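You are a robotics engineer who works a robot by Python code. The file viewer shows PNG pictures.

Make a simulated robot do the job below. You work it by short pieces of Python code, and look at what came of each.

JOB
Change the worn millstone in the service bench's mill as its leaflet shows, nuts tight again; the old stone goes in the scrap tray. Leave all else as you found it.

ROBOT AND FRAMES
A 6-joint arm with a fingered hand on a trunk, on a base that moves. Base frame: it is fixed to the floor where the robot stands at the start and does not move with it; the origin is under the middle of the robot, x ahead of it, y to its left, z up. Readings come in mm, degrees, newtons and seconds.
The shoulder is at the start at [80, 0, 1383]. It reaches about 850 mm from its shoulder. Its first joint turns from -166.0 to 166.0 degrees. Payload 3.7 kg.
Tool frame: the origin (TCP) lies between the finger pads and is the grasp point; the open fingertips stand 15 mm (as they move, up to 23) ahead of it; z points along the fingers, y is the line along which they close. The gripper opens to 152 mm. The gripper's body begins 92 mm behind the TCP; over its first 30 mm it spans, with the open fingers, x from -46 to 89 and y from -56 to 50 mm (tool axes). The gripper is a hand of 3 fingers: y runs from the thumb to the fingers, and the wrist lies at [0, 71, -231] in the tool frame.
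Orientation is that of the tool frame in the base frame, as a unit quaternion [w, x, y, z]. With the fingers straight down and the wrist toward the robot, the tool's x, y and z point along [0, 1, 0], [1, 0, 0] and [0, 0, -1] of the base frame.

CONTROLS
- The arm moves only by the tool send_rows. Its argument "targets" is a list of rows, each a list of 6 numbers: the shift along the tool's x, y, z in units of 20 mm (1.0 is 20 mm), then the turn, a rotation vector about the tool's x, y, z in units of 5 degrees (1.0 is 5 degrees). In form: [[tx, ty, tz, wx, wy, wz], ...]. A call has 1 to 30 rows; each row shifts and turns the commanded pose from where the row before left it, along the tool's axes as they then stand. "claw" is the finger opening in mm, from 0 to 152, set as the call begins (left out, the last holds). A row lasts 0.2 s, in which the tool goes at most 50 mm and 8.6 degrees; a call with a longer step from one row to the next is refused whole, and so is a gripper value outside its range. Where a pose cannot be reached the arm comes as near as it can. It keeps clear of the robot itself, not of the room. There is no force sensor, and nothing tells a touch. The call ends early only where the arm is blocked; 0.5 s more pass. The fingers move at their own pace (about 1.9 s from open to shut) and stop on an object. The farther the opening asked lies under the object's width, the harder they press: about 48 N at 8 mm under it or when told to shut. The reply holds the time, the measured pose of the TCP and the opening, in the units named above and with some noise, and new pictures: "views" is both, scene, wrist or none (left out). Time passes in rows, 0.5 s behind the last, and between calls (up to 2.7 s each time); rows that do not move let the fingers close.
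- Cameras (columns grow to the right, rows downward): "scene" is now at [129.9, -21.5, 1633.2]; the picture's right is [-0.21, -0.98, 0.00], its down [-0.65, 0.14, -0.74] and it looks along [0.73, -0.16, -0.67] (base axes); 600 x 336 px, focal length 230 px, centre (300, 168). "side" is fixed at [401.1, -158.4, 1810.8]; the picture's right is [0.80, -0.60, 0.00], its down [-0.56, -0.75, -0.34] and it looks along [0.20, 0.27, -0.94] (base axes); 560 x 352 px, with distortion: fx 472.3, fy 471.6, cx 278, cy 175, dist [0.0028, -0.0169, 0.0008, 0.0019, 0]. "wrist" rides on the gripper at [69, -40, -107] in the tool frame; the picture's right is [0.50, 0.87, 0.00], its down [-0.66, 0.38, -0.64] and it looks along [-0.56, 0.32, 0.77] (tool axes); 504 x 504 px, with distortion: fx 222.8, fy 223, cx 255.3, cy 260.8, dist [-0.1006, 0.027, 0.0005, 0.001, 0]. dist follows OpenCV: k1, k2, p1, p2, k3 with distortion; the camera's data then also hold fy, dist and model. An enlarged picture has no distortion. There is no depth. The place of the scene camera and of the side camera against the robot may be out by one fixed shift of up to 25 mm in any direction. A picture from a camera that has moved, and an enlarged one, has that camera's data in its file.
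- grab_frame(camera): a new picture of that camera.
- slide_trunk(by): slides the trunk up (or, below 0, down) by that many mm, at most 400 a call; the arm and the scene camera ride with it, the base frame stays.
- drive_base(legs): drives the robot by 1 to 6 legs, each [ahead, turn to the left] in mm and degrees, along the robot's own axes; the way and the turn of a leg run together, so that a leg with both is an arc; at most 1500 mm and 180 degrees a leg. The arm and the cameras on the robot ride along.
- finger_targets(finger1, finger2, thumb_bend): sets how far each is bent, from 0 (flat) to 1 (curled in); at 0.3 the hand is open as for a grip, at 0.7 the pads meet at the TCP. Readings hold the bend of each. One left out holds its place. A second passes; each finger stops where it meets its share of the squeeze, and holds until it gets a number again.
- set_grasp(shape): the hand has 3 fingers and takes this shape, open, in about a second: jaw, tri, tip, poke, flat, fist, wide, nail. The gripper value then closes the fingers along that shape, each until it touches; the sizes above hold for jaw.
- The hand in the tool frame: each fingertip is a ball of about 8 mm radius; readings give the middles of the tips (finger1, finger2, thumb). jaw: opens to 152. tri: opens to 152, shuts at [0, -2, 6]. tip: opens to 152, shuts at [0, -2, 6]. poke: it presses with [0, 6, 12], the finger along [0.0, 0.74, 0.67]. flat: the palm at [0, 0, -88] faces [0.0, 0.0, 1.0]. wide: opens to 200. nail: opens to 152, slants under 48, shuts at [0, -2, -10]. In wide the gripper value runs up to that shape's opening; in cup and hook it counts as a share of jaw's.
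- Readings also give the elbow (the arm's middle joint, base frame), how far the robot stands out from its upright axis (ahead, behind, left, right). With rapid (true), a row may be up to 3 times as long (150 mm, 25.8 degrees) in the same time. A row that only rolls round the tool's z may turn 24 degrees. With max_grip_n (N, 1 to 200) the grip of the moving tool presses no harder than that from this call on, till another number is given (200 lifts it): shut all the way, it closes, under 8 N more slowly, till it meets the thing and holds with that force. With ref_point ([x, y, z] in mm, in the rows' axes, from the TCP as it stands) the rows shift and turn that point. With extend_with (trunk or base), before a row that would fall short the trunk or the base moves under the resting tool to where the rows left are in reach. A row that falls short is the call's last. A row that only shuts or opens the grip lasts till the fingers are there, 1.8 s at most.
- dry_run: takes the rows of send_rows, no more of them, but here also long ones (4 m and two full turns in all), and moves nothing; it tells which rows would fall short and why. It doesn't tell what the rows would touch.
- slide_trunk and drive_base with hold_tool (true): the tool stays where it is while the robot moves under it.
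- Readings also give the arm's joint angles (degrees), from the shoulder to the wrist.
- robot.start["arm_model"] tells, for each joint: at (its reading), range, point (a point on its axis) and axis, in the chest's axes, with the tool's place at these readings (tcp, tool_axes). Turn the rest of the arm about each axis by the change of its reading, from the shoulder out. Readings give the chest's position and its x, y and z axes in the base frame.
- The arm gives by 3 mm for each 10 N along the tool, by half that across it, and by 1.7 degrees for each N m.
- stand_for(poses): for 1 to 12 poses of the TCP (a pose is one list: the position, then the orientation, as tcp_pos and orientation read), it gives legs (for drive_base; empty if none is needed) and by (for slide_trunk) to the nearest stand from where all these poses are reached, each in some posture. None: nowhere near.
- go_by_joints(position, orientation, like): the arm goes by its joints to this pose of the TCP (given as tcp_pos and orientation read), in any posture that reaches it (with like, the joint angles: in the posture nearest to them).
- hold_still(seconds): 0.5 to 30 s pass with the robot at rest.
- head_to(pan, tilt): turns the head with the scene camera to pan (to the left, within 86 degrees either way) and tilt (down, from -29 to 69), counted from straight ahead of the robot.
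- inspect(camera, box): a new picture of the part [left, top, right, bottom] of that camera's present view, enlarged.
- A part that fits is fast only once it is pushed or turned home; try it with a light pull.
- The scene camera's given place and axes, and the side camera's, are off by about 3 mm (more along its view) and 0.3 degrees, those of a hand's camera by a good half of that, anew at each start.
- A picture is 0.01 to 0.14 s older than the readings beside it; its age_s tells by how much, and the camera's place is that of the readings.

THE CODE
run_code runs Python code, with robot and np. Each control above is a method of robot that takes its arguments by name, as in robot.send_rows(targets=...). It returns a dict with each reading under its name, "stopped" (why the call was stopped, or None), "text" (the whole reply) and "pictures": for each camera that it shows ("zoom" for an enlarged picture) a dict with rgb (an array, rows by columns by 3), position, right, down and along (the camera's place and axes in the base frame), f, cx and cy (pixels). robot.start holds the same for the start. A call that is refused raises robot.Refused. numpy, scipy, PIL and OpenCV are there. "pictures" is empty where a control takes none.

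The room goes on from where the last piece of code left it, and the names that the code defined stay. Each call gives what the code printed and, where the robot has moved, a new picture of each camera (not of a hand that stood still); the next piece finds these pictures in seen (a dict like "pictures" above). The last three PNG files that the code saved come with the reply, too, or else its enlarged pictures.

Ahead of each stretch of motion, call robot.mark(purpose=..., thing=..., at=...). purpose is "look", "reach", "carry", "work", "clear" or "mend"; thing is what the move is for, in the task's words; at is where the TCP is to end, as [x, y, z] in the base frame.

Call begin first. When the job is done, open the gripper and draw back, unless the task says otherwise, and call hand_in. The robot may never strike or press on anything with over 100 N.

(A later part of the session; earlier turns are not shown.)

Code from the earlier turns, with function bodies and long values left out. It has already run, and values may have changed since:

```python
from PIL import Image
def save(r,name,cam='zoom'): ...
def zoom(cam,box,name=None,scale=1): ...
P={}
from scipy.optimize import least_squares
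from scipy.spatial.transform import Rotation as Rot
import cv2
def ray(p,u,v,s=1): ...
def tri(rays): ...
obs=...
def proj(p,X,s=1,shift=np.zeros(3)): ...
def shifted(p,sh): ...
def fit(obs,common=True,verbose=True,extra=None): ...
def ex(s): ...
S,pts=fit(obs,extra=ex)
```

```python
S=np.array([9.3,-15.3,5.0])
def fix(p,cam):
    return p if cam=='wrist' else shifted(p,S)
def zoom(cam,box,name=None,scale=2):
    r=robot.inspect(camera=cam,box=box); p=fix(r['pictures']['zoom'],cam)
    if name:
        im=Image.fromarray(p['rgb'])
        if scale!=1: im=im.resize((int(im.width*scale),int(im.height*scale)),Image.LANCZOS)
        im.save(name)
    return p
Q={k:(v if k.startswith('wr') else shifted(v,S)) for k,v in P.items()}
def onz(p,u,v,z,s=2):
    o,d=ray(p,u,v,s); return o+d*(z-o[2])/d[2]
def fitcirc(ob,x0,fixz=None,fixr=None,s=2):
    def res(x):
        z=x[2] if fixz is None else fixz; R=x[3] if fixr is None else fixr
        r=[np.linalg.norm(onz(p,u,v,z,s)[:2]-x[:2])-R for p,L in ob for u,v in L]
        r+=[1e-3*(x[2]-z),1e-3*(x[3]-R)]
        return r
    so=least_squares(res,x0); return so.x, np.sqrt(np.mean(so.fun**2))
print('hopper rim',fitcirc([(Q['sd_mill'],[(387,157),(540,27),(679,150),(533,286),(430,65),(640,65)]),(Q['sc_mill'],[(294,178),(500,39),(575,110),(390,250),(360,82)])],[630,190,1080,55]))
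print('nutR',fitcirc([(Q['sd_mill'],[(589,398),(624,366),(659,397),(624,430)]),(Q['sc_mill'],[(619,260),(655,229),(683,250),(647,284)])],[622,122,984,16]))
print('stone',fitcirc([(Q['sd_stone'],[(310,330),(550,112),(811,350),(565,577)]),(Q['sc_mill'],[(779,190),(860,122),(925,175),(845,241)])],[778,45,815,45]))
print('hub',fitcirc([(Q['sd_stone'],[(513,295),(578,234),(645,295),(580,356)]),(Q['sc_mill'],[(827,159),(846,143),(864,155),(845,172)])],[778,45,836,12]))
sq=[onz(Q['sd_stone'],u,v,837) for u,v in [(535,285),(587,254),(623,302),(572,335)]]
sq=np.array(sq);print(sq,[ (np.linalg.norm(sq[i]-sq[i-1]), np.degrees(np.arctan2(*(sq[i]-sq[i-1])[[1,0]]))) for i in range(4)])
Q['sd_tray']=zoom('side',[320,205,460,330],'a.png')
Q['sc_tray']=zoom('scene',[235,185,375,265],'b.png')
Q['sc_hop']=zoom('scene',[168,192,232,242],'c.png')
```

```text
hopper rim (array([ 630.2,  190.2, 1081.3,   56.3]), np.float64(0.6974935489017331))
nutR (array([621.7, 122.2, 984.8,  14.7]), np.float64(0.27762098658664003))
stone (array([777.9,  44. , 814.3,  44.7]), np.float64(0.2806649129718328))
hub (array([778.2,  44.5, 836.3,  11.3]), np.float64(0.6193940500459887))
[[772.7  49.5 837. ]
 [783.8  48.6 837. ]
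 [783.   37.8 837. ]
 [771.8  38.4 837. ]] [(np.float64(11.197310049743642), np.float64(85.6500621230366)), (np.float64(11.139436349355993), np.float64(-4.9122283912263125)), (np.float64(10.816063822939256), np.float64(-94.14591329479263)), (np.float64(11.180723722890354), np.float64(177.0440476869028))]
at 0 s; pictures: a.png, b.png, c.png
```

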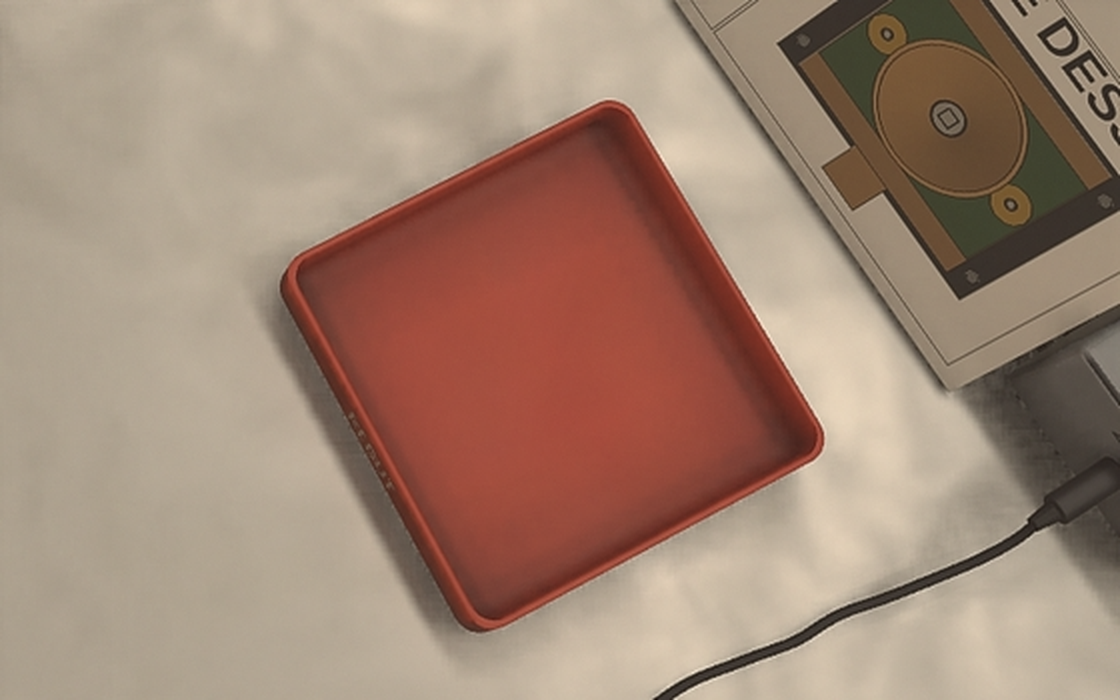

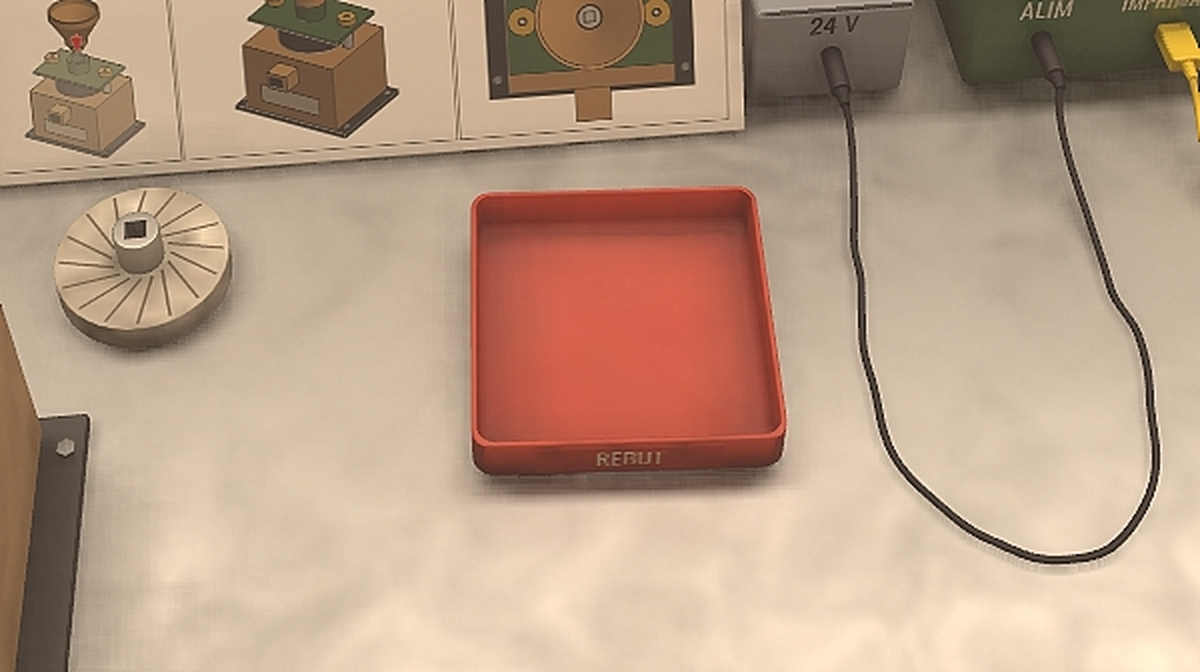

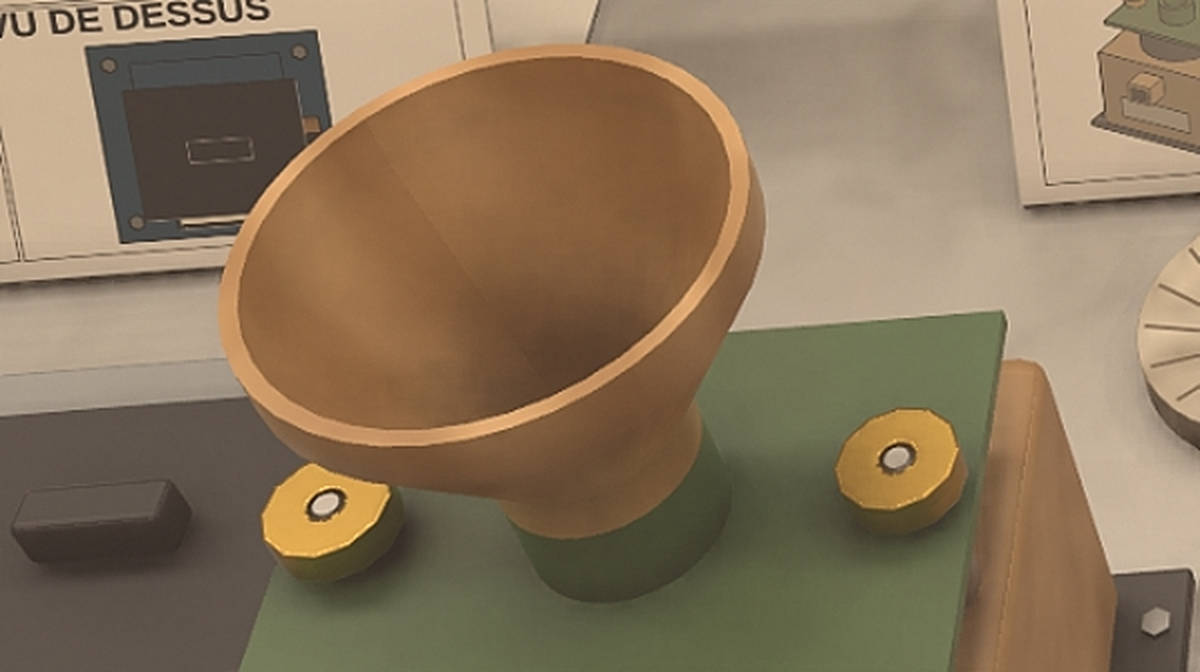

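```python
for nm,a,b in [('tr_nl',(283,268),(472,443)),('tr_nr',(478,635),(788,434)),('tr_fr',(828,445),(754,186)),('tr_fl',(617,96),(471,194))]:
    X,e=tri([ray(Q['sd_tray'],*a,2),ray(Q['sc_tray'],*b,2)]);print(nm,X,np.array(e))
sc=shifted(robot.start['pictures']['scene'],S); sd=shifted(robot.start['pictures']['side'],S)
print('edge',[onz(sc,u,v,797,1) for u,v in [(110,324),(300,303),(551,277)]], onz(Q['sd_mill'],0,237,797),onz(Q['sd_mill'],245,699,797))
print('leaflet',onz(Q['sd_mill'],979,289,797),onz(Q['sd_tray'],948,390,797))
print('leaf top',tri([ray(sc,223,139,1),ray(sd,437,23,1)]))
print('cable',[onz(Q['sc_tray'],u,v,799) for u,v in [(860,330),(900,465),(1060,560)]])
print('collar bottom',fitcirc([(Q['sd_mill'],[(497,305),(520,329),(548,336),(580,326),(598,295)]),(Q['sc_hop'],[(545,582),(605,602),(680,578),(722,525),(731,487)])],[630,190,968,24]))
for z in [985,990,995,1000]:
    print('collar top',fitcirc([(Q['sc_hop'],[(520,526),(570,539),(630,523),(685,477),(702,430)])],[630,190,z,24],fixz=z))
for z in [1060,1065,1070]:
    print('rimband',fitcirc([(Q['sd_mill'],[(450,280),(535,306),(620,282)]),(Q['sc_hop'],[(765,225),(380,485),(300,455)])],[630,190,z,56],fixz=z))
am=robot.start['arm_model']
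AT=np.array(am['at']);PT=np.array(am['point']);AX=np.array(am['axis']);RG=np.array(am['range'])
IDX=[0,1,3,4,5,6]
T0=np.eye(4);T0[:3,:3]=np.array(am['tool_axes']).T;T0[:3,3]=am['tcp']
def fk(q,all=False):
    T=np.eye(4);Ts=[]
    for j,i in enumerate(IDX):
        R=Rot.from_rotvec(AX[i]/np.linalg.norm(AX[i])*np.radians(q[j]-AT[i])).as_matrix()
        M=np.eye(4);M[:3,:3]=R;M[:3,3]=PT[i]-R@PT[i]
        T=T@M;Ts.append(T)
    return (T@T0,Ts) if all else T@T0
T,Ts=fk(np.zeros(6),True)
print(T); 
for j,i in enumerate(IDX): print(i,(Ts[j]@np.r_[PT[i],1])[:3],np.round(Ts[j][:3,:3]@AX[i],2).tolist())
```

```text
tr_nl [ 625.6 -103.2  827.4] [1.8 1.8]
tr_nr [ 596.6 -247.8  831.4] [0.8 0.8]
tr_fr [ 743.7 -274.8  827.7] [0.3 0.3]
tr_fl [ 770.6 -128.9  826.7] [1.5 1.5]
edge [array([467.7, 498.3, 797. ]), array([399.3, -93.7, 797. ]), array([ 290. , -991.2,  797. ])] [461.6 459.3 797. ] [426.6 171.2 797. ]
leaflet [854.3 127.5 797. ] [ 804.8 -290.6  797. ]
leaf top (array([ 991.4,  107.1, 1079.9]), [np.float64(2.9219035385472574), np.float64(2.921903538547215)])
cable [array([ 664.8, -309.4,  799. ]), array([ 587.9, -303.2,  799. ]), array([ 525.8, -359. ,  799. ])]
collar bottom (array([630.5, 190.6, 967.6,  23.4]), np.float64(0.4010359747120368))
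collar top (array([639.2, 194.6, 985. ,  24.3]), np.float64(0.031900875152272905))
collar top (array([635.4, 192.9, 990. ,  24.1]), np.float64(0.03165668596711152))
collar top (array([631.6, 191.1, 995. ,  23.9]), np.float64(0.03141249678193061))
collar top (array([ 627.7,  189.3, 1000. ,   23.7]), np.float64(0.031168307596730442))
rimband (array([ 631.1,  190.1, 1060. ,   54.4]), np.float64(0.573320634581262))
rimband (array([ 629.9,  189.5, 1065. ,   55.4]), np.float64(0.5024673095072214))
rimband (array([ 628.9,  189. , 1070. ,   56.6]), np.float64(0.708410382538081))
[[   0.     0.8    0.6  174. ]
 [   1.    -0.     0.    -0.1]
 [   0.     0.6   -0.8 -825. ]
 [   0.     0.     0.     1. ]]
0 [80.  -0.3 98.3] [0.0, 0.0, -1.0]
1 [80.1 -0.2  0.1] [-0.0, -1.0, -0.0]
3 [ 115.1   -0.1 -341.2] [-0.0, -1.0, -0.0]
4 [  80.    -0.2 -425. ] [-0.0, 0.0, -1.0]
5 [  80.    -0.1 -602.9] [-0.0, -1.0, -0.0]
6 [  80.    -0.1 -673. ] [-0.0, 0.0, -1.0]
at 0 s; pictures: none, as the robot has not moved
```

```python
LO=RG[IDX,0];HI=RG[IDX,1]
def Rdown(psi):
    c,s=np.cos(np.radians(psi)),np.sin(np.radians(psi))
    y=np.array([c,s,0]);z=np.array([0,0,-1.]);return np.c_[np.cross(y,z),y,z]
def rz(a): return Rot.from_euler('z',a,degrees=True).as_matrix()
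def ry(a): return Rot.from_euler('y',a,degrees=True).as_matrix()
Tz=fk(np.zeros(6)); Wz=np.array([80,0,-602.9]); Wt=Tz[:3,:3].T@(Wz-Tz[:3,3]); print(Wt)
u1=np.array([35.1,-341.3]);u2=np.array([-35.1,-261.7]);L1=np.linalg.norm(u1);L2=np.linalg.norm(u2)
a1=np.degrees(np.arctan2(u1[0],-u1[1]));a2=np.degrees(np.arctan2(u2[0],-u2[1]))
def wrap(a): return (a+180)%360-180
def ik(pos,R,chest,head=0):
    Rc=rz(head); p=Rc.T@(np.array(pos,float)-chest); R=Rc.T@R
    W=p+R@Wt-np.array([80,0,0]); out=[]
    D=np.linalg.norm(W); c=(D*D-L1*L1-L2*L2)/(2*L1*L2)
    if abs(c)>1: return out
    e=np.degrees(np.arccos(c)); q3=e+a1-a2
    for flip in (0,1):
        az=np.degrees(np.arctan2(W[1],W[0]))+180*flip; q1=wrap(-az)
        r=np.hypot(W[0],W[1])*(-1 if flip else 1)
        th=np.degrees(np.arctan2(r,-W[2])); b=np.degrees(np.arctan2(L2*np.sin(np.radians(e)),L1+L2*np.cos(np.radians(e))))
        q2=th-b-a1
        R3=rz(-q1)@ry(-q2-q3); M=R3.T@R@Tz[:3,:3].T
        al,be,ga=Rot.from_matrix(M).as_euler('ZYZ',degrees=True)
        for A,B,G in ((al,be,ga),(al+180,-be,ga+180)):
            q=np.array([q1,q2,q3,wrap(-A),-B,wrap(-G)])
            out.append(q)
    return out
def margin(q): return np.min(np.minimum(q-LO,HI-q))
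for q in ik(robot.start['tcp_pos'],Rdown(0),np.array([1.4,-.5,1382.8]),0): print(q,margin(q))
def runs(pos,chest,head=0,m=3,st=5):
    ps=np.arange(-360,361,st); sols=[ik(pos,Rdown(p),chest,head) for p in ps]; res=[]
    for k in range(4):
        start=None;prev=None
        for p,s in zip(ps,sols):
            ok=len(s)>0 and margin(s[k])>m
            if ok and prev is not None and np.max(np.abs(s[k]-prev))>40:
                res.append((k,start,p-st)); start=p
            if ok and start is None: start=p
            if not ok and start is not None: res.append((k,start,p-st)); start=None
            prev=s[k] if ok else None
        if start is not None: res.append((k,start,ps[-1]))
    return sorted([(k,int(a),int(b),int(b-a)) for k,a,b in res if -180<=(a+b)/2<180 or b-a>=360],key=lambda t:-t[3])
import warnings; warnings.filterwarnings('ignore')
for bx in (100,150,200,250):
  for cz in (1300,1383,1470):
    print(bx,cz,'R',runs([622,122,980],np.array([bx,0,cz]))[:3],'L',runs([639,258,980],np.array([bx,0,cz]))[:3])
```

```text
[   0.1   70.7 -230.6]
[ -52.4   68.2   24.9   34.4 -115.7   61.4] -0.7118200087146107
[ -52.4   68.2   24.9 -145.6  115.7 -118.6] -60.71182000871461
[ 127.6  -89.9   24.9 -149.4  -91.8   45.9] -23.906640603361566
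[ 127.6  -89.9   24.9   30.6   91.8 -134.1] -36.77548402357196
100 1300 R [(0, 145, 180, 35), (0, -145, -115, 30)] L [(0, -135, -75, 60), (0, 135, 195, 60)]
100 1383 R [(0, -150, -85, 65), (0, 120, 180, 60)] L [(0, -135, -50, 85), (0, 110, 195, 85)]
100 1470 R [(0, -155, -60, 95), (0, 90, 185, 95)] L [(0, 105, 200, 95), (0, -140, -50, 90)]
150 1300 R [(0, 165, 180, 15), (0, -145, -135, 10)] L [(0, -130, -85, 45), (0, 150, 195, 45)]
150 1383 R [(0, -150, -95, 55), (0, 130, 180, 50)] L [(0, -135, -65, 70), (0, 130, 200, 70)]
150 1470 R [(0, -150, -70, 80), (0, 105, 185, 80)] L [(0, -135, -30, 105), (0, 95, 200, 105)]
200 1300 R [] L [(0, -190, -160, 30), (0, -125, -100, 25)]
200 1383 R [(0, -145, -100, 45), (0, 140, 185, 45)] L [(0, -130, -70, 60), (0, 140, 200, 60)]
200 1470 R [(0, -150, -75, 75), (0, 115, 190, 75)] L [(0, 115, 205, 90), (0, -130, -45, 85)]
250 1300 R [] L [(0, -165, -160, 5), (0, -120, -115, 5)]
250 1383 R [(0, 150, 190, 40), (0, -140, -105, 35)] L [(0, -205, -155, 50), (0, -125, -75, 50)]
250 1470 R [(0, -145, -75, 70), (0, 125, 190, 65)] L [(0, -130, -50, 80), (0, 130, 210, 80)]
at 0 s; pictures: none, as the robot has not moved
```

```python
for cz in (1440,1478):
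  for d in range(380,600,20):
    print(cz,d,runs([80+d,0,982],np.array([0,0,cz]),m=1.5)[:4])
d=460
for p in range(-180,181,15):
    s=ik([80+d,0,982],Rdown(p),np.array([0,0,1478]))
    print(p,s[0] if s else None)
```

```text
1440 380 [(0, -170, -100, 70), (0, 100, 170, 70)]
1440 400 [(0, -170, -95, 75), (0, 95, 170, 75)]
1440 420 [(0, -170, -90, 80), (0, 90, 170, 80)]
1440 440 [(0, -170, -90, 80), (0, 90, 170, 80)]
1440 460 [(0, -170, -85, 85), (0, 85, 170, 85)]
1440 480 [(0, -170, -75, 95), (0, 75, 170, 95)]
1440 500 [(0, -170, -65, 105), (0, 65, 170, 105)]
1440 520 [(0, -170, -60, 110), (0, 60, 170, 110)]
1440 540 [(0, -170, -75, 95), (0, 75, 170, 95)]
1440 560 [(0, -170, -95, 75), (0, 95, 170, 75)]
1440 580 [(0, -170, -110, 60), (0, 110, 170, 60)]
1478 380 [(0, -170, -90, 80), (0, 90, 170, 80)]
1478 400 [(0, -170, -85, 85), (0, 85, 170, 85)]
1478 420 [(0, -170, -80, 90), (0, 80, 170, 90)]
1478 440 [(0, -170, -75, 95), (0, 75, 170, 95)]
1478 460 [(0, -170, -70, 100), (0, 70, 170, 100)]
1478 480 [(0, -170, -55, 115), (0, 55, 170, 115), (0, -25, -25, 0), (0, 25, 25, 0)]
1478 500 [(0, -170, -55, 115), (0, 55, 170, 115)]
1478 520 [(0, -170, -75, 95), (0, 75, 170, 95)]
1478 540 [(0, -170, -90, 80), (0, 90, 170, 80)]
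1478 560 [(0, 105, 170, 65), (0, -170, -110, 60)]
1478 580 [(0, -170, -125, 45), (0, 125, 170, 45)]
-180 [  0.   16.5  92.5   0.  -69.  180. ]
-165 [  2.7  16.9  91.8  12.  -70.5 162.2]
-150 [  5.1  18.3  89.7  22.5 -74.7 145.5]
-135 [  7.   20.5  86.3  30.9 -80.9 130.2]
-120 [  8.2  23.3  81.7  36.7 -88.2 116.2]
-105 [  8.8  26.6  76.3  40.  -95.9 103. ]
-90 [   8.7   30.2   70.1   40.8 -103.5   90. ]
-75 [   8.1   33.8   63.5   39.1 -110.4   76.6]
-60 [   7.    37.5   56.6   34.9 -116.2   62.5]
-45 [   5.6   41.    50.    28.3 -120.6   47.5]
-30 [   3.9   44.    44.1   19.8 -123.4   31.8]
-15 [   2.    46.1   39.8   10.1 -124.7   15.9]
0 [  -0.    46.9   38.1   -0.  -125.     0. ]
15 [  -2.    46.1   39.8  -10.1 -124.7  -15.8]
30 [  -3.9   43.9   44.1  -19.8 -123.4  -31.8]
45 [  -5.6   40.9   50.1  -28.3 -120.7  -47.5]
60 [  -7.1   37.5   56.7  -34.9 -116.2  -62.6]
75 [  -8.1   33.8   63.6  -39.1 -110.4  -76.7]
90 [  -8.7   30.1   70.2  -40.8 -103.5  -90. ]
105 [  -8.8   26.5   76.4  -40.   -95.9 -103. ]
120 [  -8.2   23.3   81.8  -36.7  -88.2 -116.2]
135 [  -6.9   20.5   86.3  -30.8  -80.9 -130.2]
150 [  -5.1   18.3   89.7  -22.5  -74.7 -145.5]
165 [  -2.7   16.9   91.8  -11.9  -70.5 -162.3]
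180 [  0.   16.5  92.5   0.  -69.  180. ]
at 0 s; pictures: none, as the robot has not moved
```

```python
def show(r,keys=('time','tcp_pos','orientation','width','bend','joint angles','chest position','robot x, y, heading','stopped')):
    print({k:r.get(k) for k in keys})
robot.mark(purpose='reach',thing='hopper of the mill',at=[630,190,1079])
r=robot.slide_trunk(by=95); show(r)
r=robot.drive_base(legs=[[120,0]]); show(r)
r=robot.head_to(pan=8,tilt=60); print(r['text'])
```

```text
{'time': 1.7, 'tcp_pos': [372.9, 468.7, 1131.5], 'orientation': [0.0, 0.707, 0.707, 0.0], 'width': 151.7, 'bend': [0.3, 0.3, 0.3], 'joint angles': [-52.2, 68.7, 0.0, 23.4, 34.1, -115.0, 60.6], 'chest position': [1.2, 0.6, 1479.0], 'robot x, y, heading': [0.1, -2.1, 0.2], 'stopped': None}
{'time': 3.5, 'tcp_pos': [489.0, 470.8, 1130.3], 'orientation': [0.0, 0.707, 0.708, -0.001], 'width': 151.7, 'bend': [0.3, 0.3, 0.3], 'joint angles': [-52.2, 68.8, 0.0, 23.6, 34.1, -115.1, 60.7], 'chest position': [117.9, 0.0, 1477.9], 'robot x, y, heading': [113.9, -3.2, 0.5], 'stopped': None}
time: 4.8
tcp_pos: [489.7, 470.5, 1133.3]
orientation: [0.0, 0.707, 0.708, 0.0]
width: 151.7
shape: jaw
bend: [0.3, 0.3, 0.3]
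fingertips: [[72.8, 41.9, 6.0], [-73.5, 42.1, 6.6], [-0.3, -84.0, 5.8]]
joint angles: [-52.2, 68.8, 0.0, 23.6, 34.1, -115.2, 60.8]
elbow: [400.3, 261.3, 1390.8]
trunk travel left (down, up): [-839.0, 1.0]
robot x, y, heading: [113.8, -3.2, 0.5]
stands out: [505.0, 268.0, 565.0, 304.0]
chest position: [117.4, -0.2, 1477.9]
chest axes: [[1.0, 0.0013, -0.0003], [-0.0013, 1.0, -0.0002], [0.0003, 0.0002, 1.0]]
head pan, tilt: [8.1, 59.9]
at 5 s; pictures: scene, wrist, side
```

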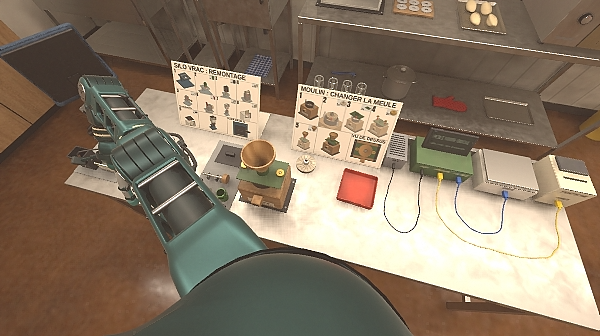

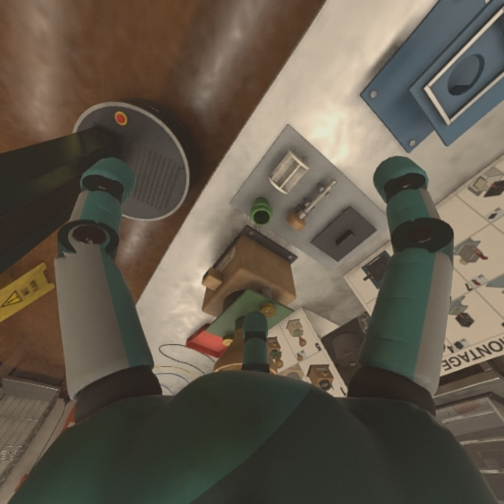

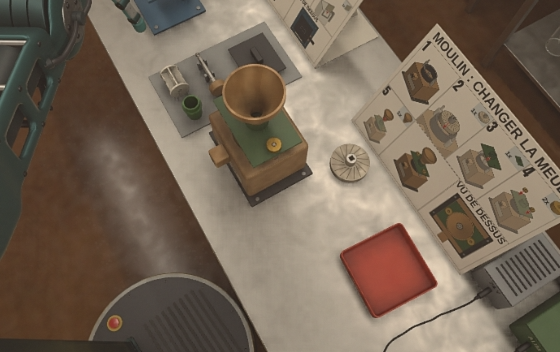

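```python
for i in range(3):
    g=robot.grab_frame(camera='wrist'); print(list(g.keys()),g['text'][:300],g['pictures']['wrist']['position'])
P['wr2']=robot.inspect(camera='wrist',box=[195,185,325,345])['pictures']['zoom']
Image.fromarray(P['wr2']['rgb']).resize((1008,1008),Image.LANCZOS).save('a.png')
P['sc2']=robot.inspect(camera='scene',box=[205,132,345,218])['pictures']['zoom']
Image.fromarray(P['sc2']['rgb']).resize((1200,672),Image.LANCZOS).save('b.png')
for k in pts: print(k,proj(P['wr2'],pts[k],2),proj(shifted(P['sc2'],S),pts[k],2))
print({a:b for a,b in P['wr2'].items() if a!='rgb'})
```

```text
['stopped', 'text', 'taken', 'pictures'] taken [ 450.3  539.3 1238.7]
['stopped', 'text', 'taken', 'pictures'] taken [ 450.3  539.3 1238.7]
['stopped', 'text', 'taken', 'pictures'] taken [ 450.3  539.3 1238.7]
pl_nl [427.7 646.9] [296.6 354.6]
pl_nr [149.3 909.9] [641.4 438.5]
pl_fr [ 403.1 1008.9] [710.1 239.2]
studR [297.8 988.6] [642.7 310.8]
studL [547.  789.8] [363.6 245.3]
b_fr [411.  703.7] [745.  386.7]
b_nr [186.1 599.4] [684.3 584.4]
b_nl [444.6 300.4] [340.  497.4]
c_nr [146.9 579. ] [688.6 623.3]
c_nl [416.3 254.1] [316.4 528. ]
c_fr [434.9 721.1] [768.8 363.5]
hub [543.8 864.4] [845.6 217.5]
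tube [508.  200.7] [176.  468.9]
m_nl [ 677.8 -405.9] [-88.3 539.4]
m_nr [310.8 112.6] [234.6 623. ]
{'position': array([ 450.3,  539.3, 1238.7]), 'right': array([0.9, 0.5, 0. ]), 'down': array([ 0.4, -0.7,  0.6]), 'along': array([ 0.3, -0.6, -0.8]), 'f': 687.2, 'cx': 237.1, 'cy': 238.6, 'age_s': 0.042}
at 5 s; pictures: a.png, b.png
```

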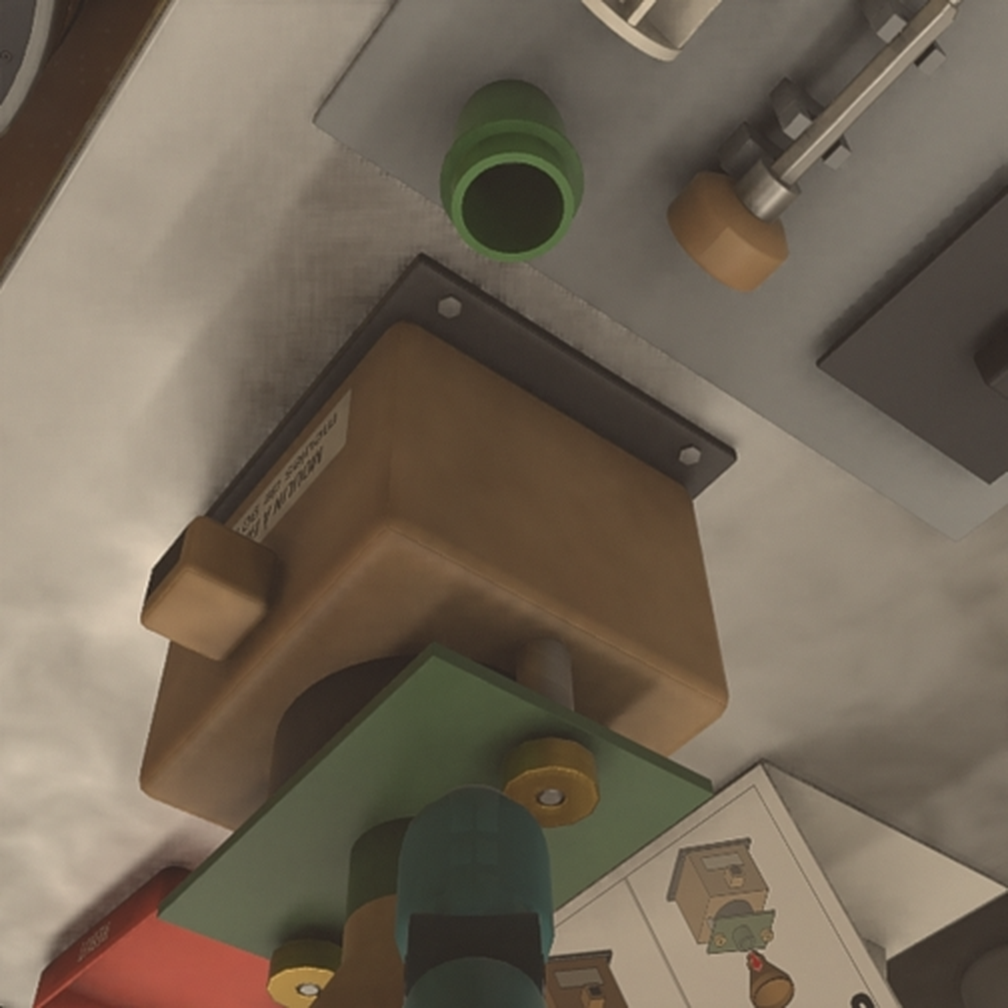

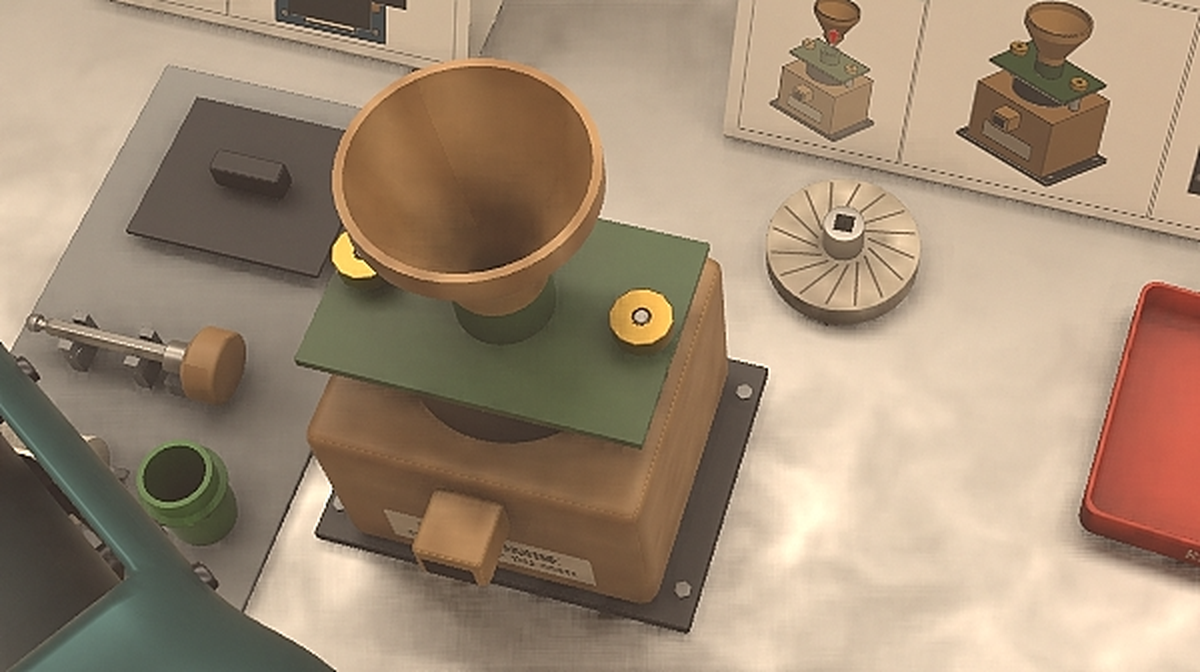

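```python
add={'wr2':dict(pl_nl=(436,657),pl_nr=(160,916),studR=(309,990),studL=(550,797),b_nl=(449,307),tube=(512,206),m_nr=(314,121),c_nl=(422,260)),
'sc2':dict(pl_nl=(296,360),pl_nr=(641,443),pl_fr=(709,244),studR=(641,316),b_fr=(744,391),b_nr=(683,589),c_nr=(688,628),c_nl=(316,533),c_fr=(768,368),hub=(844,222),tube=(175,473))}
obs2={k:list(v) for k,v in obs.items()}
for c in add:
    for k,(u,v) in add[c].items(): obs2[k].append((c,u,v))
obs2['pl_fl']=[('wr_mill',880,843),('wr2',713,793)]
obs2['b_fl']=[('wr_mill',750,308),('wr2',689,455)]
S2,pts2=fit(obs2,extra=ex)
CH=np.array([117.5,0,1478.])
def best(pos,R,chest=None):
    s=ik(pos,R,CH if chest is None else chest); return (s[0],round(margin(s[0]),1)) if s else None
for nm,p,psi in [('hop',[630,190,1079],170),('hop up',[630,190,1140],170),('hop up',[630,190,1140],180),('hop up',[630,190,1140],160),('hopdown',[490,-240,905],115),('plate',[490,-30,825],165),('nut1',[580,15,812],150),('nut2',[575,-55,812],150)]:
    print(nm,best(p,Rdown(psi)))
```

```text
shift [ 11.2 -18.5   6.9] sd/mm [0.6 1.  1.2] rms 0.7301615889480553
pl_nl [588.2 277.8 966.9]
pl_nr [569.2 111.3 967. ]
pl_fr [676.3  97.7 968.5]
studR [625.  120.2 983.9]
studL [641.8 256.1 983.2]
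b_fr [680.   85.3 806.8]
b_nr [559.7  98.7 808.4]
b_nl [583.6 291.8 805.7]
c_nr [541.9  93.7 799. ]
c_nl [565.7 301.6 800.9]
c_fr [698.8  74.6 801.9]
hub [780.5  42.3 836.1]
tube [566.6 363.2 857.2]
m_nl [529.3 517.9 797. ]
m_nr [508.5 330.4 797.9]
pl_fl [700.8 262.8 963.9]
b_fl [706.2 275.3 800.6]
hop (array([ -29.1,   26.1,   99.3,  -23.9,  -92.1, -149. ]), np.float64(22.9))
hop up (array([ -29.1,   31.6,  104.6,  -24.5, -102. , -153.5]), np.float64(13.0))
hop up (array([ -27.7,   30.8,  106.4,  -17.6, -100. , -161.3]), np.float64(10.7))
hop up (array([ -30.3,   32.8,  102.3,  -30.7, -104.6, -145.8]), np.float64(10.4))
hopdown (array([  33.8,    2.8,   94.1,  -21.9,  -63. , -144.8]), np.float64(27.2))
plate (array([   3. ,  -10.4,   90.3,  -11.7,  -41.1, -161.9]), np.float64(10.1))
nut1 (array([  -8.9,    7.9,   67. ,  -33.5,  -46.9, -123.9]), np.float64(48.1))
nut2 (array([   3.6,    6.3,   69.1,  -25.6,  -41.4, -139.4]), np.float64(32.6))
at 5 s; pictures: none, as the robot has not moved
```

```python
S=np.array([11,-18,6.5])
q0=np.array([-52.2,68.8,23.6,34.1,-115.2,60.8])
q1=best([632,188,1150],Rdown(170))[0];print(q1)
for t in np.linspace(0,1,11):
    T=fk(q0+(q1-q0)*t); tips=np.array([[73,42,6],[-73,42,6],[0,-84,6]])@T[:3,:3].T+T[:3,3]+CH
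    print(round(t,1),T[:3,3]+CH,np.round(T[:3,2],2).tolist(),tips[:,2])
```

```text
[ -28.8   32.8  105.   -24.4 -103.4 -154.4]
0.0 [ 490.9  468.8 1132.7] [0.0, -0.0, -1.0] [1126.7 1126.8 1126.7]
0.1 [ 535.8  490.2 1129.5] [0.12, 0.24, -0.96] [1146.1 1115.7 1109.3]
0.2 [ 570.6  502.9 1136. ] [0.17, 0.45, -0.87] [1168.8 1124.4 1099.1]
0.3 [ 594.2  504.5 1146.6] [0.17, 0.61, -0.78] [1186.1 1145.4 1094.4]
0.4 [ 607.7  493.8 1156. ] [0.11, 0.7, -0.7] [1192.2 1169.8 1093.4]
0.5 [ 613.9  470.5 1160.5] [0.03, 0.73, -0.68] [1185.6 1188.9 1094.8]
0.6 [ 616.6  434.9 1159.1] [-0.05, 0.7, -0.71] [1169.2 1197.2 1098.1]
0.7 [ 619.1  387.4 1153.3] [-0.1, 0.6, -0.79] [1149.2 1192.8 1103.6]
0.8 [ 623.   329.2 1146.8] [-0.11, 0.45, -0.89] [1133.6 1178.4 1112.3]
0.9 [ 628.   261.8 1144.2] [-0.07, 0.24, -0.97] [1130.2 1159.6 1125.5]
1.0 [ 631.9  187.7 1150.1] [-0.0, 0.0, -1.0] [1144.1 1144.1 1144.1]
at 5 s; pictures: none, as the robot has not moved
```

```python
def quat(R):
    x,y,z,w=Rot.from_matrix(R).as_quat(); return [float(w),float(x),float(y),float(z)]
def Rq(q): return Rot.from_quat([q[1],q[2],q[3],q[0]]).as_matrix()
def yaw(R): return np.degrees(np.arctan2(R[1,1],R[0,1]))
def like(q): return [float(q[0]),float(q[1]),0.,float(q[2]),float(q[3]),float(q[4]),float(q[5])]
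robot.mark(purpose='reach',thing='hopper of the mill',at=[632,188,1079])
r=robot.go_by_joints(position=[632,188,1150],orientation=quat(Rdown(170)),like=like(q1)); print(r['text'])
cmd={'p':np.array([632,188,1150.]),'R':Rdown(170)}
```

```text
time: 9.4
tcp_pos: [632.0, 188.3, 1150.9]
orientation: [0.0, -0.642, 0.766, 0.002]
width: 151.7
shape: jaw
bend: [0.3, 0.3, 0.3]
fingertips: [[72.8, 41.9, 6.0], [-73.5, 42.1, 6.6], [-0.3, -84.0, 5.8]]
joint angles: [-28.5, 32.9, 0.0, 104.8, -24.3, -103.4, -154.3]
elbow: [385.3, 103.2, 1206.9]
trunk travel left (down, up): [-839.0, 1.0]
robot x, y, heading: [113.8, -3.2, 0.5]
stands out: [609.0, 268.0, 304.0, 304.0]
chest position: [115.9, 0.7, 1479.0]
chest axes: [[1.0, 0.0013, 0.0], [-0.0013, 1.0, 0.0], [0.0, 0.0, 1.0]]
head pan, tilt: [8.1, 59.9]
at 9 s; pictures: scene, wrist, side
```

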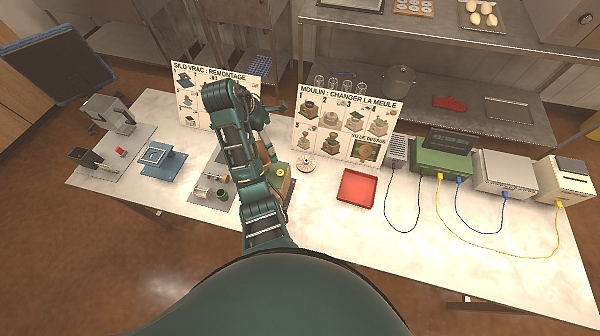

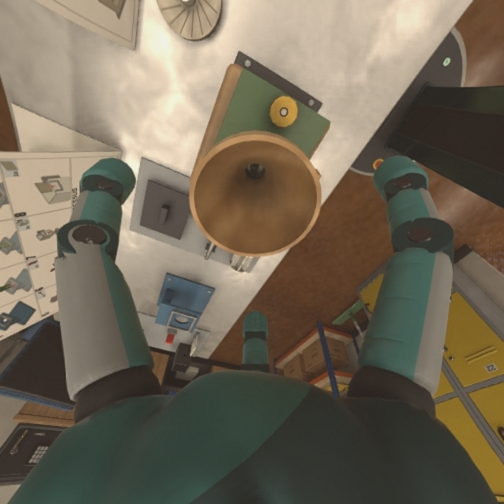

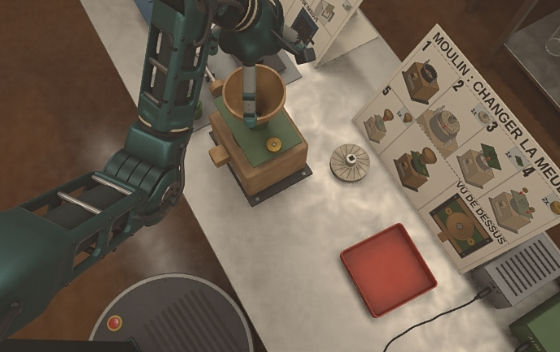

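```python
P['wr3']=zoom('wrist',[180,40,340,270],'a.png'); Q['wr3']=P['wr3']
Q['sd3']=zoom('side',[190,0,340,140],'b.png')
print({a:b for a,b in P['wr3'].items() if a!='rgb'})
for k in ['studR','pl_nr','pl_fr','b_fr','b_nr']: print(k,proj(P['wr3'],pts2[k],2))
```

```text
{'position': array([ 660. ,  112.3, 1255.5]), 'right': array([-0.9, -0.3,  0. ]), 'down': array([-0.3,  0.7,  0.6]), 'along': array([-0.2,  0.6, -0.8]), 'f': 447.1, 'cx': 242.2, 'cy': 485.3, 'age_s': 0.025}
studR [604.8 318.7]
pl_nr [801.8 361.4]
pl_fr [436.8 106.7]
b_fr [454.8  98.8]
b_nr [730.8 285.7]
at 9 s; pictures: a.png, b.png
```

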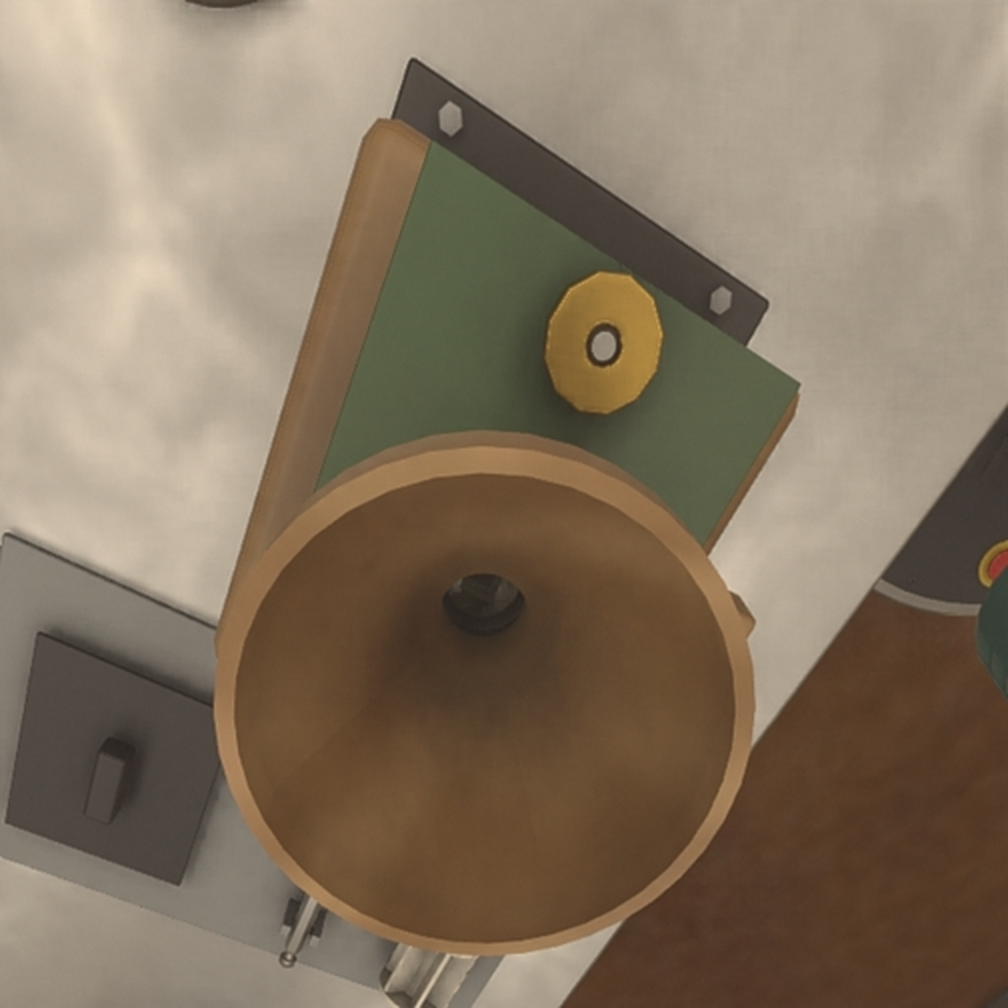

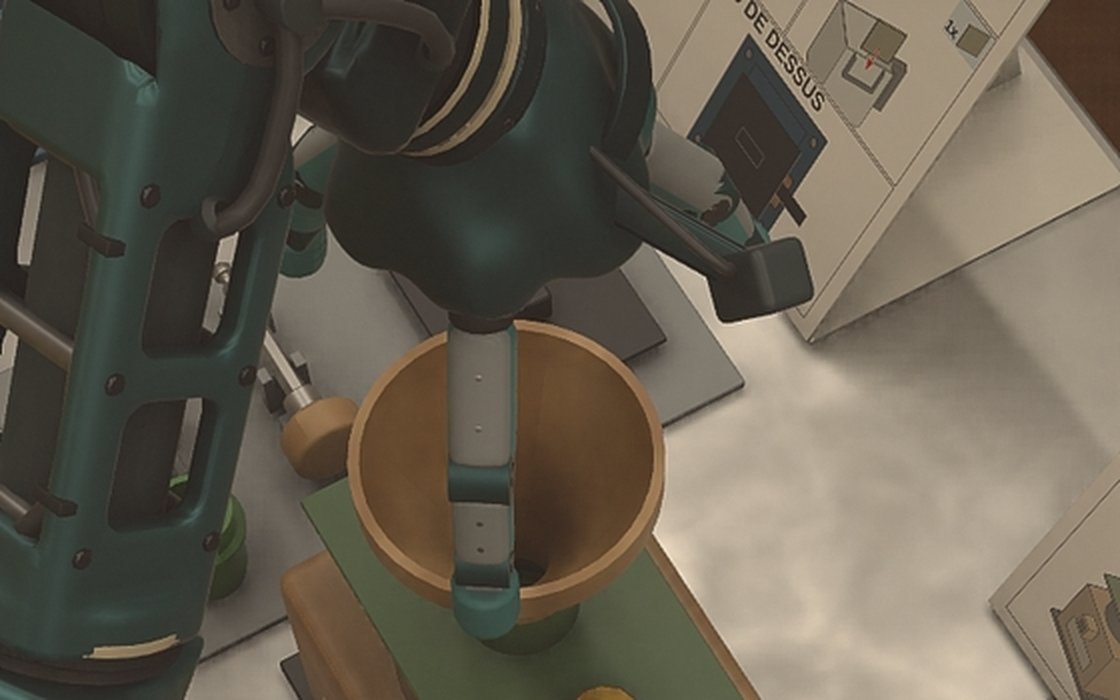

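```python
P['sd3']=shifted(Q['sd3'],-S)
for k,(u,v) in dict(studR=(604,346),pl_nr=(801,384),pl_fr=(431,142),b_fr=(450,119),b_nr=(721,300),c_fr=(413,60),c_nr=(769,302)).items(): obs2[k].append(('wr3',u,v))
def kind(c): return {'wr':'wrist','sc':'scene','sd':'side'}[c[:2]]
def corr(p,d,extra=np.zeros(3)):
    B=np.c_[p['right'],p['down'],p['along']]; q=dict(p)
    q['position']=np.array(p['position'])+B@d[:3]+extra
    B2=B@Rot.from_rotvec(np.radians(d[3:6])).as_matrix()
    q['right'],q['down'],q['along']=B2.T; return q
GRP={'sc_mill':'s1','wr_mill':'w1','wr_mat':'w1'}
known=[('sd_hand',578,479,[414.5,396,1031],1.5),('sd3',486,607,np.array([632,188.3,1150.5])+Rdown(170)@[72.8,41.9,6],1.5)]
circ={'rim':[('sd_mill',[(387,157),(540,27),(679,150),(533,286),(430,65),(640,65)]),('sc_mill',[(294,178),(500,39),(390,250),(360,82)]),
   ('wr3',[(215,705),(485,447),(755,705),(485,955),(290,890),(680,888)]),('sc2',[(333,180),(480,59),(450,283)])]}
circ0={'rim':[632,188,1081,56]}
CAL={}
def BA(verbose=True):
    names=list(obs2); cams=sorted({c for o in obs2.values() for c,_,_ in o}|{c for o in circ.values() for c,_ in o}|{k[0] for k in known})
    grp=sorted({GRP.get(c,c) for c in cams if kind(c)!='side'})
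    X0=[tri([ray(P[c] if c[:2]=='wr' else shifted(P[c],S),u,v,2) for c,u,v in obs2[k]])[0] for k in names]
    n0=21+3*len(grp); n1=n0+3*len(names)
    def camsof(x):
        D={'side':x[3:9],'scene':x[9:15],'wrist':x[15:21]};o={}
        for c in cams:
            e=np.zeros(3) if kind(c)=='wrist' else x[:3].copy()
            if kind(c)!='side': i=grp.index(GRP.get(c,c)); e=e+x[21+3*i:24+3*i]
            o[c]=corr(P[c],D[kind(c)],e)
        return o
    def res(x):
        C=camsof(x); r=list(x[:3]/20)+list(x[3:9]/[2,2,4,.2,.2,.2])+list(x[9:15]/[2,2,4,.2,.2,.2])+list(x[15:21]/[1.3,1.3,2.5,.13,.13,.13])+list(x[21:n0]/0.8)
        for i,k in enumerate(names):
            for c,u,v in obs2[k]:
                o,d=ray(C[c],u,v,2); r+=list(np.cross(x[n0+3*i:n0+3*i+3]-o,d)/(0.6 if k[:2]!='c_' and k[:2]!='m_' else 1.2))
        for i,k in enumerate(circ):
            cc=x[n1+4*i:n1+4*i+4]
            for c,L in circ[k]:
                for u,v in L: r.append((np.linalg.norm(onz(C[c],u,v,cc[2])[:2]-cc[:2])-cc[3])/0.6)
        for c,u,v,X,sg in known:
            o,d=ray(C[c],u,v,2); r+=list(np.cross(np.array(X)-o,d)/sg)
        return np.array(r)
    x0=np.r_[S,np.zeros(n0-3),np.ravel(X0),np.ravel([circ0[k] for k in circ])]
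    so=least_squares(res,x0,loss='soft_l1',f_scale=2); x=so.x
    sd_=np.sqrt(np.diag(np.linalg.inv(so.jac.T@so.jac)))
    CAL.update(S=x[:3],side=x[3:9],scene=x[9:15],wrist=x[15:21]); CAL['C']=camsof(x)
    out={k:x[n0+3*i:n0+3*i+3] for i,k in enumerate(names)}; out.update({k:x[n1+4*i:n1+4*i+4] for i,k in enumerate(circ)})
    if verbose:
        with np.printoptions(precision=2):
            print('rms',np.sqrt(np.mean(so.fun**2)),{k:v for k,v in CAL.items() if k!='C'}); print({g:x[21+3*i:24+3*i] for i,g in enumerate(grp)})
        for i,k in enumerate(names): print(k,out[k],sd_[n0+3*i:n0+3*i+3])
        for i,k in enumerate(circ): print(k,out[k],sd_[n1+4*i:n1+4*i+4])
    return out
pts=BA()
```

```text
rms 0.5347644240581428 {'S': array([ 12.92, -13.34,   6.59]), 'side': array([ 0.25,  0.65, -0.37, -0.03, -0.09, -0.28]), 'scene': array([ 0.17, -0.3 , -3.58,  0.04,  0.06, -0.24]), 'wrist': array([-0.27, -0.08, -2.86, -0.04,  0.01,  0.16])}
{'s1': array([-0.29,  0.35,  0.05]), 'sc2': array([ 0.34, -0.26, -0.02]), 'w1': array([0.65, 0.05, 0.79]), 'wr2': array([-0.84,  0.17, -0.41]), 'wr3': array([ 0.06,  0.1 , -0.14])}
pl_nl [586.1 280.8 970.8] [0.7 0.8 1.7]
pl_nr [567.7 114.7 970.5] [0.7 1.2 1.8]
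pl_fr [676.1 102.  970.6] [1.1 1.2 2.1]
studR [623.4 123.8 987.4] [0.8 1.1 1.8]
studL [638.2 259.5 987.4] [1.  0.9 1.8]
b_fr [679.8  89.2 809.1] [1.2 1.3 2.7]
b_nr [560.4 102.6 808.3] [0.8 1.2 2.5]
b_nl [581.1 294.4 810.1] [0.9 0.8 2.2]
c_nr [540.9  96.6 803.4] [0.9 1.3 2.4]
c_nl [564.  304.1 805.1] [0.9 0.8 2.4]
c_fr [697.7  78.5 805.9] [1.6 1.5 3.6]
hub [779.4  46.5 840.1] [2.1 1.5 3.3]
tube [564.6 365.4 861.4] [0.8 0.6 1.9]
m_nl [527.1 518.9 802.6] [1.4 1.5 3.3]
m_nr [506.9 332.8 802.1] [1.  1.  2.6]
pl_fl [695.5 267.4 969.6] [2.2 2.  2.4]
b_fl [701.1 279.8 808.4] [2.2 1.8 3.1]
rim [ 631.1  191.8 1084.4   56.2] [0.8 1.  1.8 0.3]
at 9 s; pictures: none, as the robot has not moved
```

```python
from scipy.spatial.transform import Slerp
LOG=[]
def torows(poses,p0=None,R0=None):
    p=cmd['p'] if p0 is None else p0; R=cmd['R'] if R0 is None else R0; rows=[]
    for pn,Rn in poses:
        rows.append([float(a) for a in np.r_[R.T@(pn-p)/20,np.degrees(Rot.from_matrix(R.T@Rn).as_rotvec())/5]]); p,R=pn,Rn
    return rows
def plan(wps,v=40,w=8,blend=25,acc=0.45,vend=None):
    # wps: list of (pos, psi); rounded corners, eased start and end
    pts_=[np.r_[cmd['p'],cmd['psi']]]+[np.r_[np.array(p,float),a] for p,a in wps]
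    dense=[pts_[0]]
    for i in range(1,len(pts_)):
        b=pts_[i]
        if i<len(pts_)-1:
            a,c=pts_[i-1],pts_[i+1]; la=max(np.linalg.norm((b-a)[:3]),1e-6); lc=max(np.linalg.norm((c-b)[:3]),1e-6)
            s=b+(a-b)*min(blend/la,.5); e=b+(c-b)*min(blend/lc,.5)
            for t in np.linspace(0,1,12): dense.append((1-t)**2*s+2*t*(1-t)*b+t*t*e)
        else: dense.append(b)
    dense=np.array(dense); dl=np.diff(dense,axis=0)
    cost=np.maximum(np.linalg.norm(dl[:,:3],axis=1)/v,np.abs(dl[:,3])/w); cum=np.r_[0,np.cumsum(cost+1e-9)]; tot=cum[-1]
    n=1
    while True:
        k=np.arange(n); st=np.minimum(1,np.minimum((k+1)*acc,(n-k)*(acc if vend is None else vend)))
        if st.sum()>=tot-1e-6: break
        n+=1
    s=np.cumsum(st)/st.sum()*tot
    return [np.array([np.interp(x,cum,dense[:,j]) for j in range(4)]) for x in s]
def run(seq,claw=None,grip=None,pre=0,post=0,dry=False,quiet=False,**kw):
    cur=np.r_[cmd['p'],cmd['psi']]
    seq=[cur]*pre+list(seq); seq=seq+[seq[-1] if seq else cur]*post
    rows=torows([(s[:3],Rdown(s[3])) for s in seq])
    if dry:
        print(len(rows),robot.dry_run(targets=rows)['text']); return
    assert len(rows)<=30,len(rows)
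    a=dict(targets=rows,**kw)
    if claw is not None: a['claw']=claw
    if grip is not None: a['max_grip_n']=grip
    r=robot.send_rows(**a)
    cmd['p']=seq[-1][:3].copy(); cmd['psi']=seq[-1][3]; cmd['R']=Rdown(cmd['psi']); cmd['r']=r
    rep(r,quiet); return r
def rep(r,quiet=False):
    Rm=Rq(r['orientation']); e=np.degrees(Rot.from_matrix(Rm@cmd['R'].T).as_rotvec()); dp=np.array(r['tcp_pos'])-cmd['p']
    LOG.append((r['time'],cmd['p'].copy(),cmd['psi'],dp,e,r['width']))
    if not quiet: print('t',r['time'],'cmd',cmd['p'],round(cmd['psi'],1),'dp',dp,'drot',np.round(e,2).tolist(),'w',r['width'],'q',r['joint angles'],'cz',r['chest position'][2],'stop',r['stopped'])
def move(wps,claw=None,grip=None,pre=0,post=0,dry=False,v=40,w=8,blend=25,acc=0.45,vend=None,**kw):
    return run(plan(wps,v,w,blend,acc,vend),claw,grip,pre,post,dry,**kw)
def cal(p,cam):
    return corr(p,CAL[cam],np.zeros(3) if cam=='wrist' else CAL['S'])
RAW={}
def zoom(cam,box,name=None,scale=2,key=None):
    p=robot.inspect(camera=cam,box=box)['pictures']['zoom']
    if key: P[key]=p
    if name:
        im=Image.fromarray(p['rgb']); im.resize((int(im.width*scale),int(im.height*scale)),Image.LANCZOS).save(name)
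    return cal(p,cam)
cmd['psi']=170.
MC=np.array([631.,191.7])
r=move([([*MC,1120],170),([*MC,1082],170)],claw=130,v=20)
print(r['fingertips'],r['bend'])
Q['w']=zoom('wrist',[50,90,460,480],'a.png'); Q['s']=zoom('side',[200,30,320,150],'b.png')
```

```text
t 10.9 cmd [ 631.   191.7 1082. ] 170.0 dp [-0.1  0.1  0.5] drot [0.18, 0.15, -0.14] w 128.6 q [-28.9, 26.8, 0.0, 98.7, -23.8, -92.4, -148.9] cz 1479.0 stop None
[[63.1, 36.8, 6.8], [-63.0, 36.7, 6.2], [0.2, -73.2, 6.4]] [0.36, 0.36, 0.37]
at 11 s; pictures: scene, wrist, side, a.png, b.png
```

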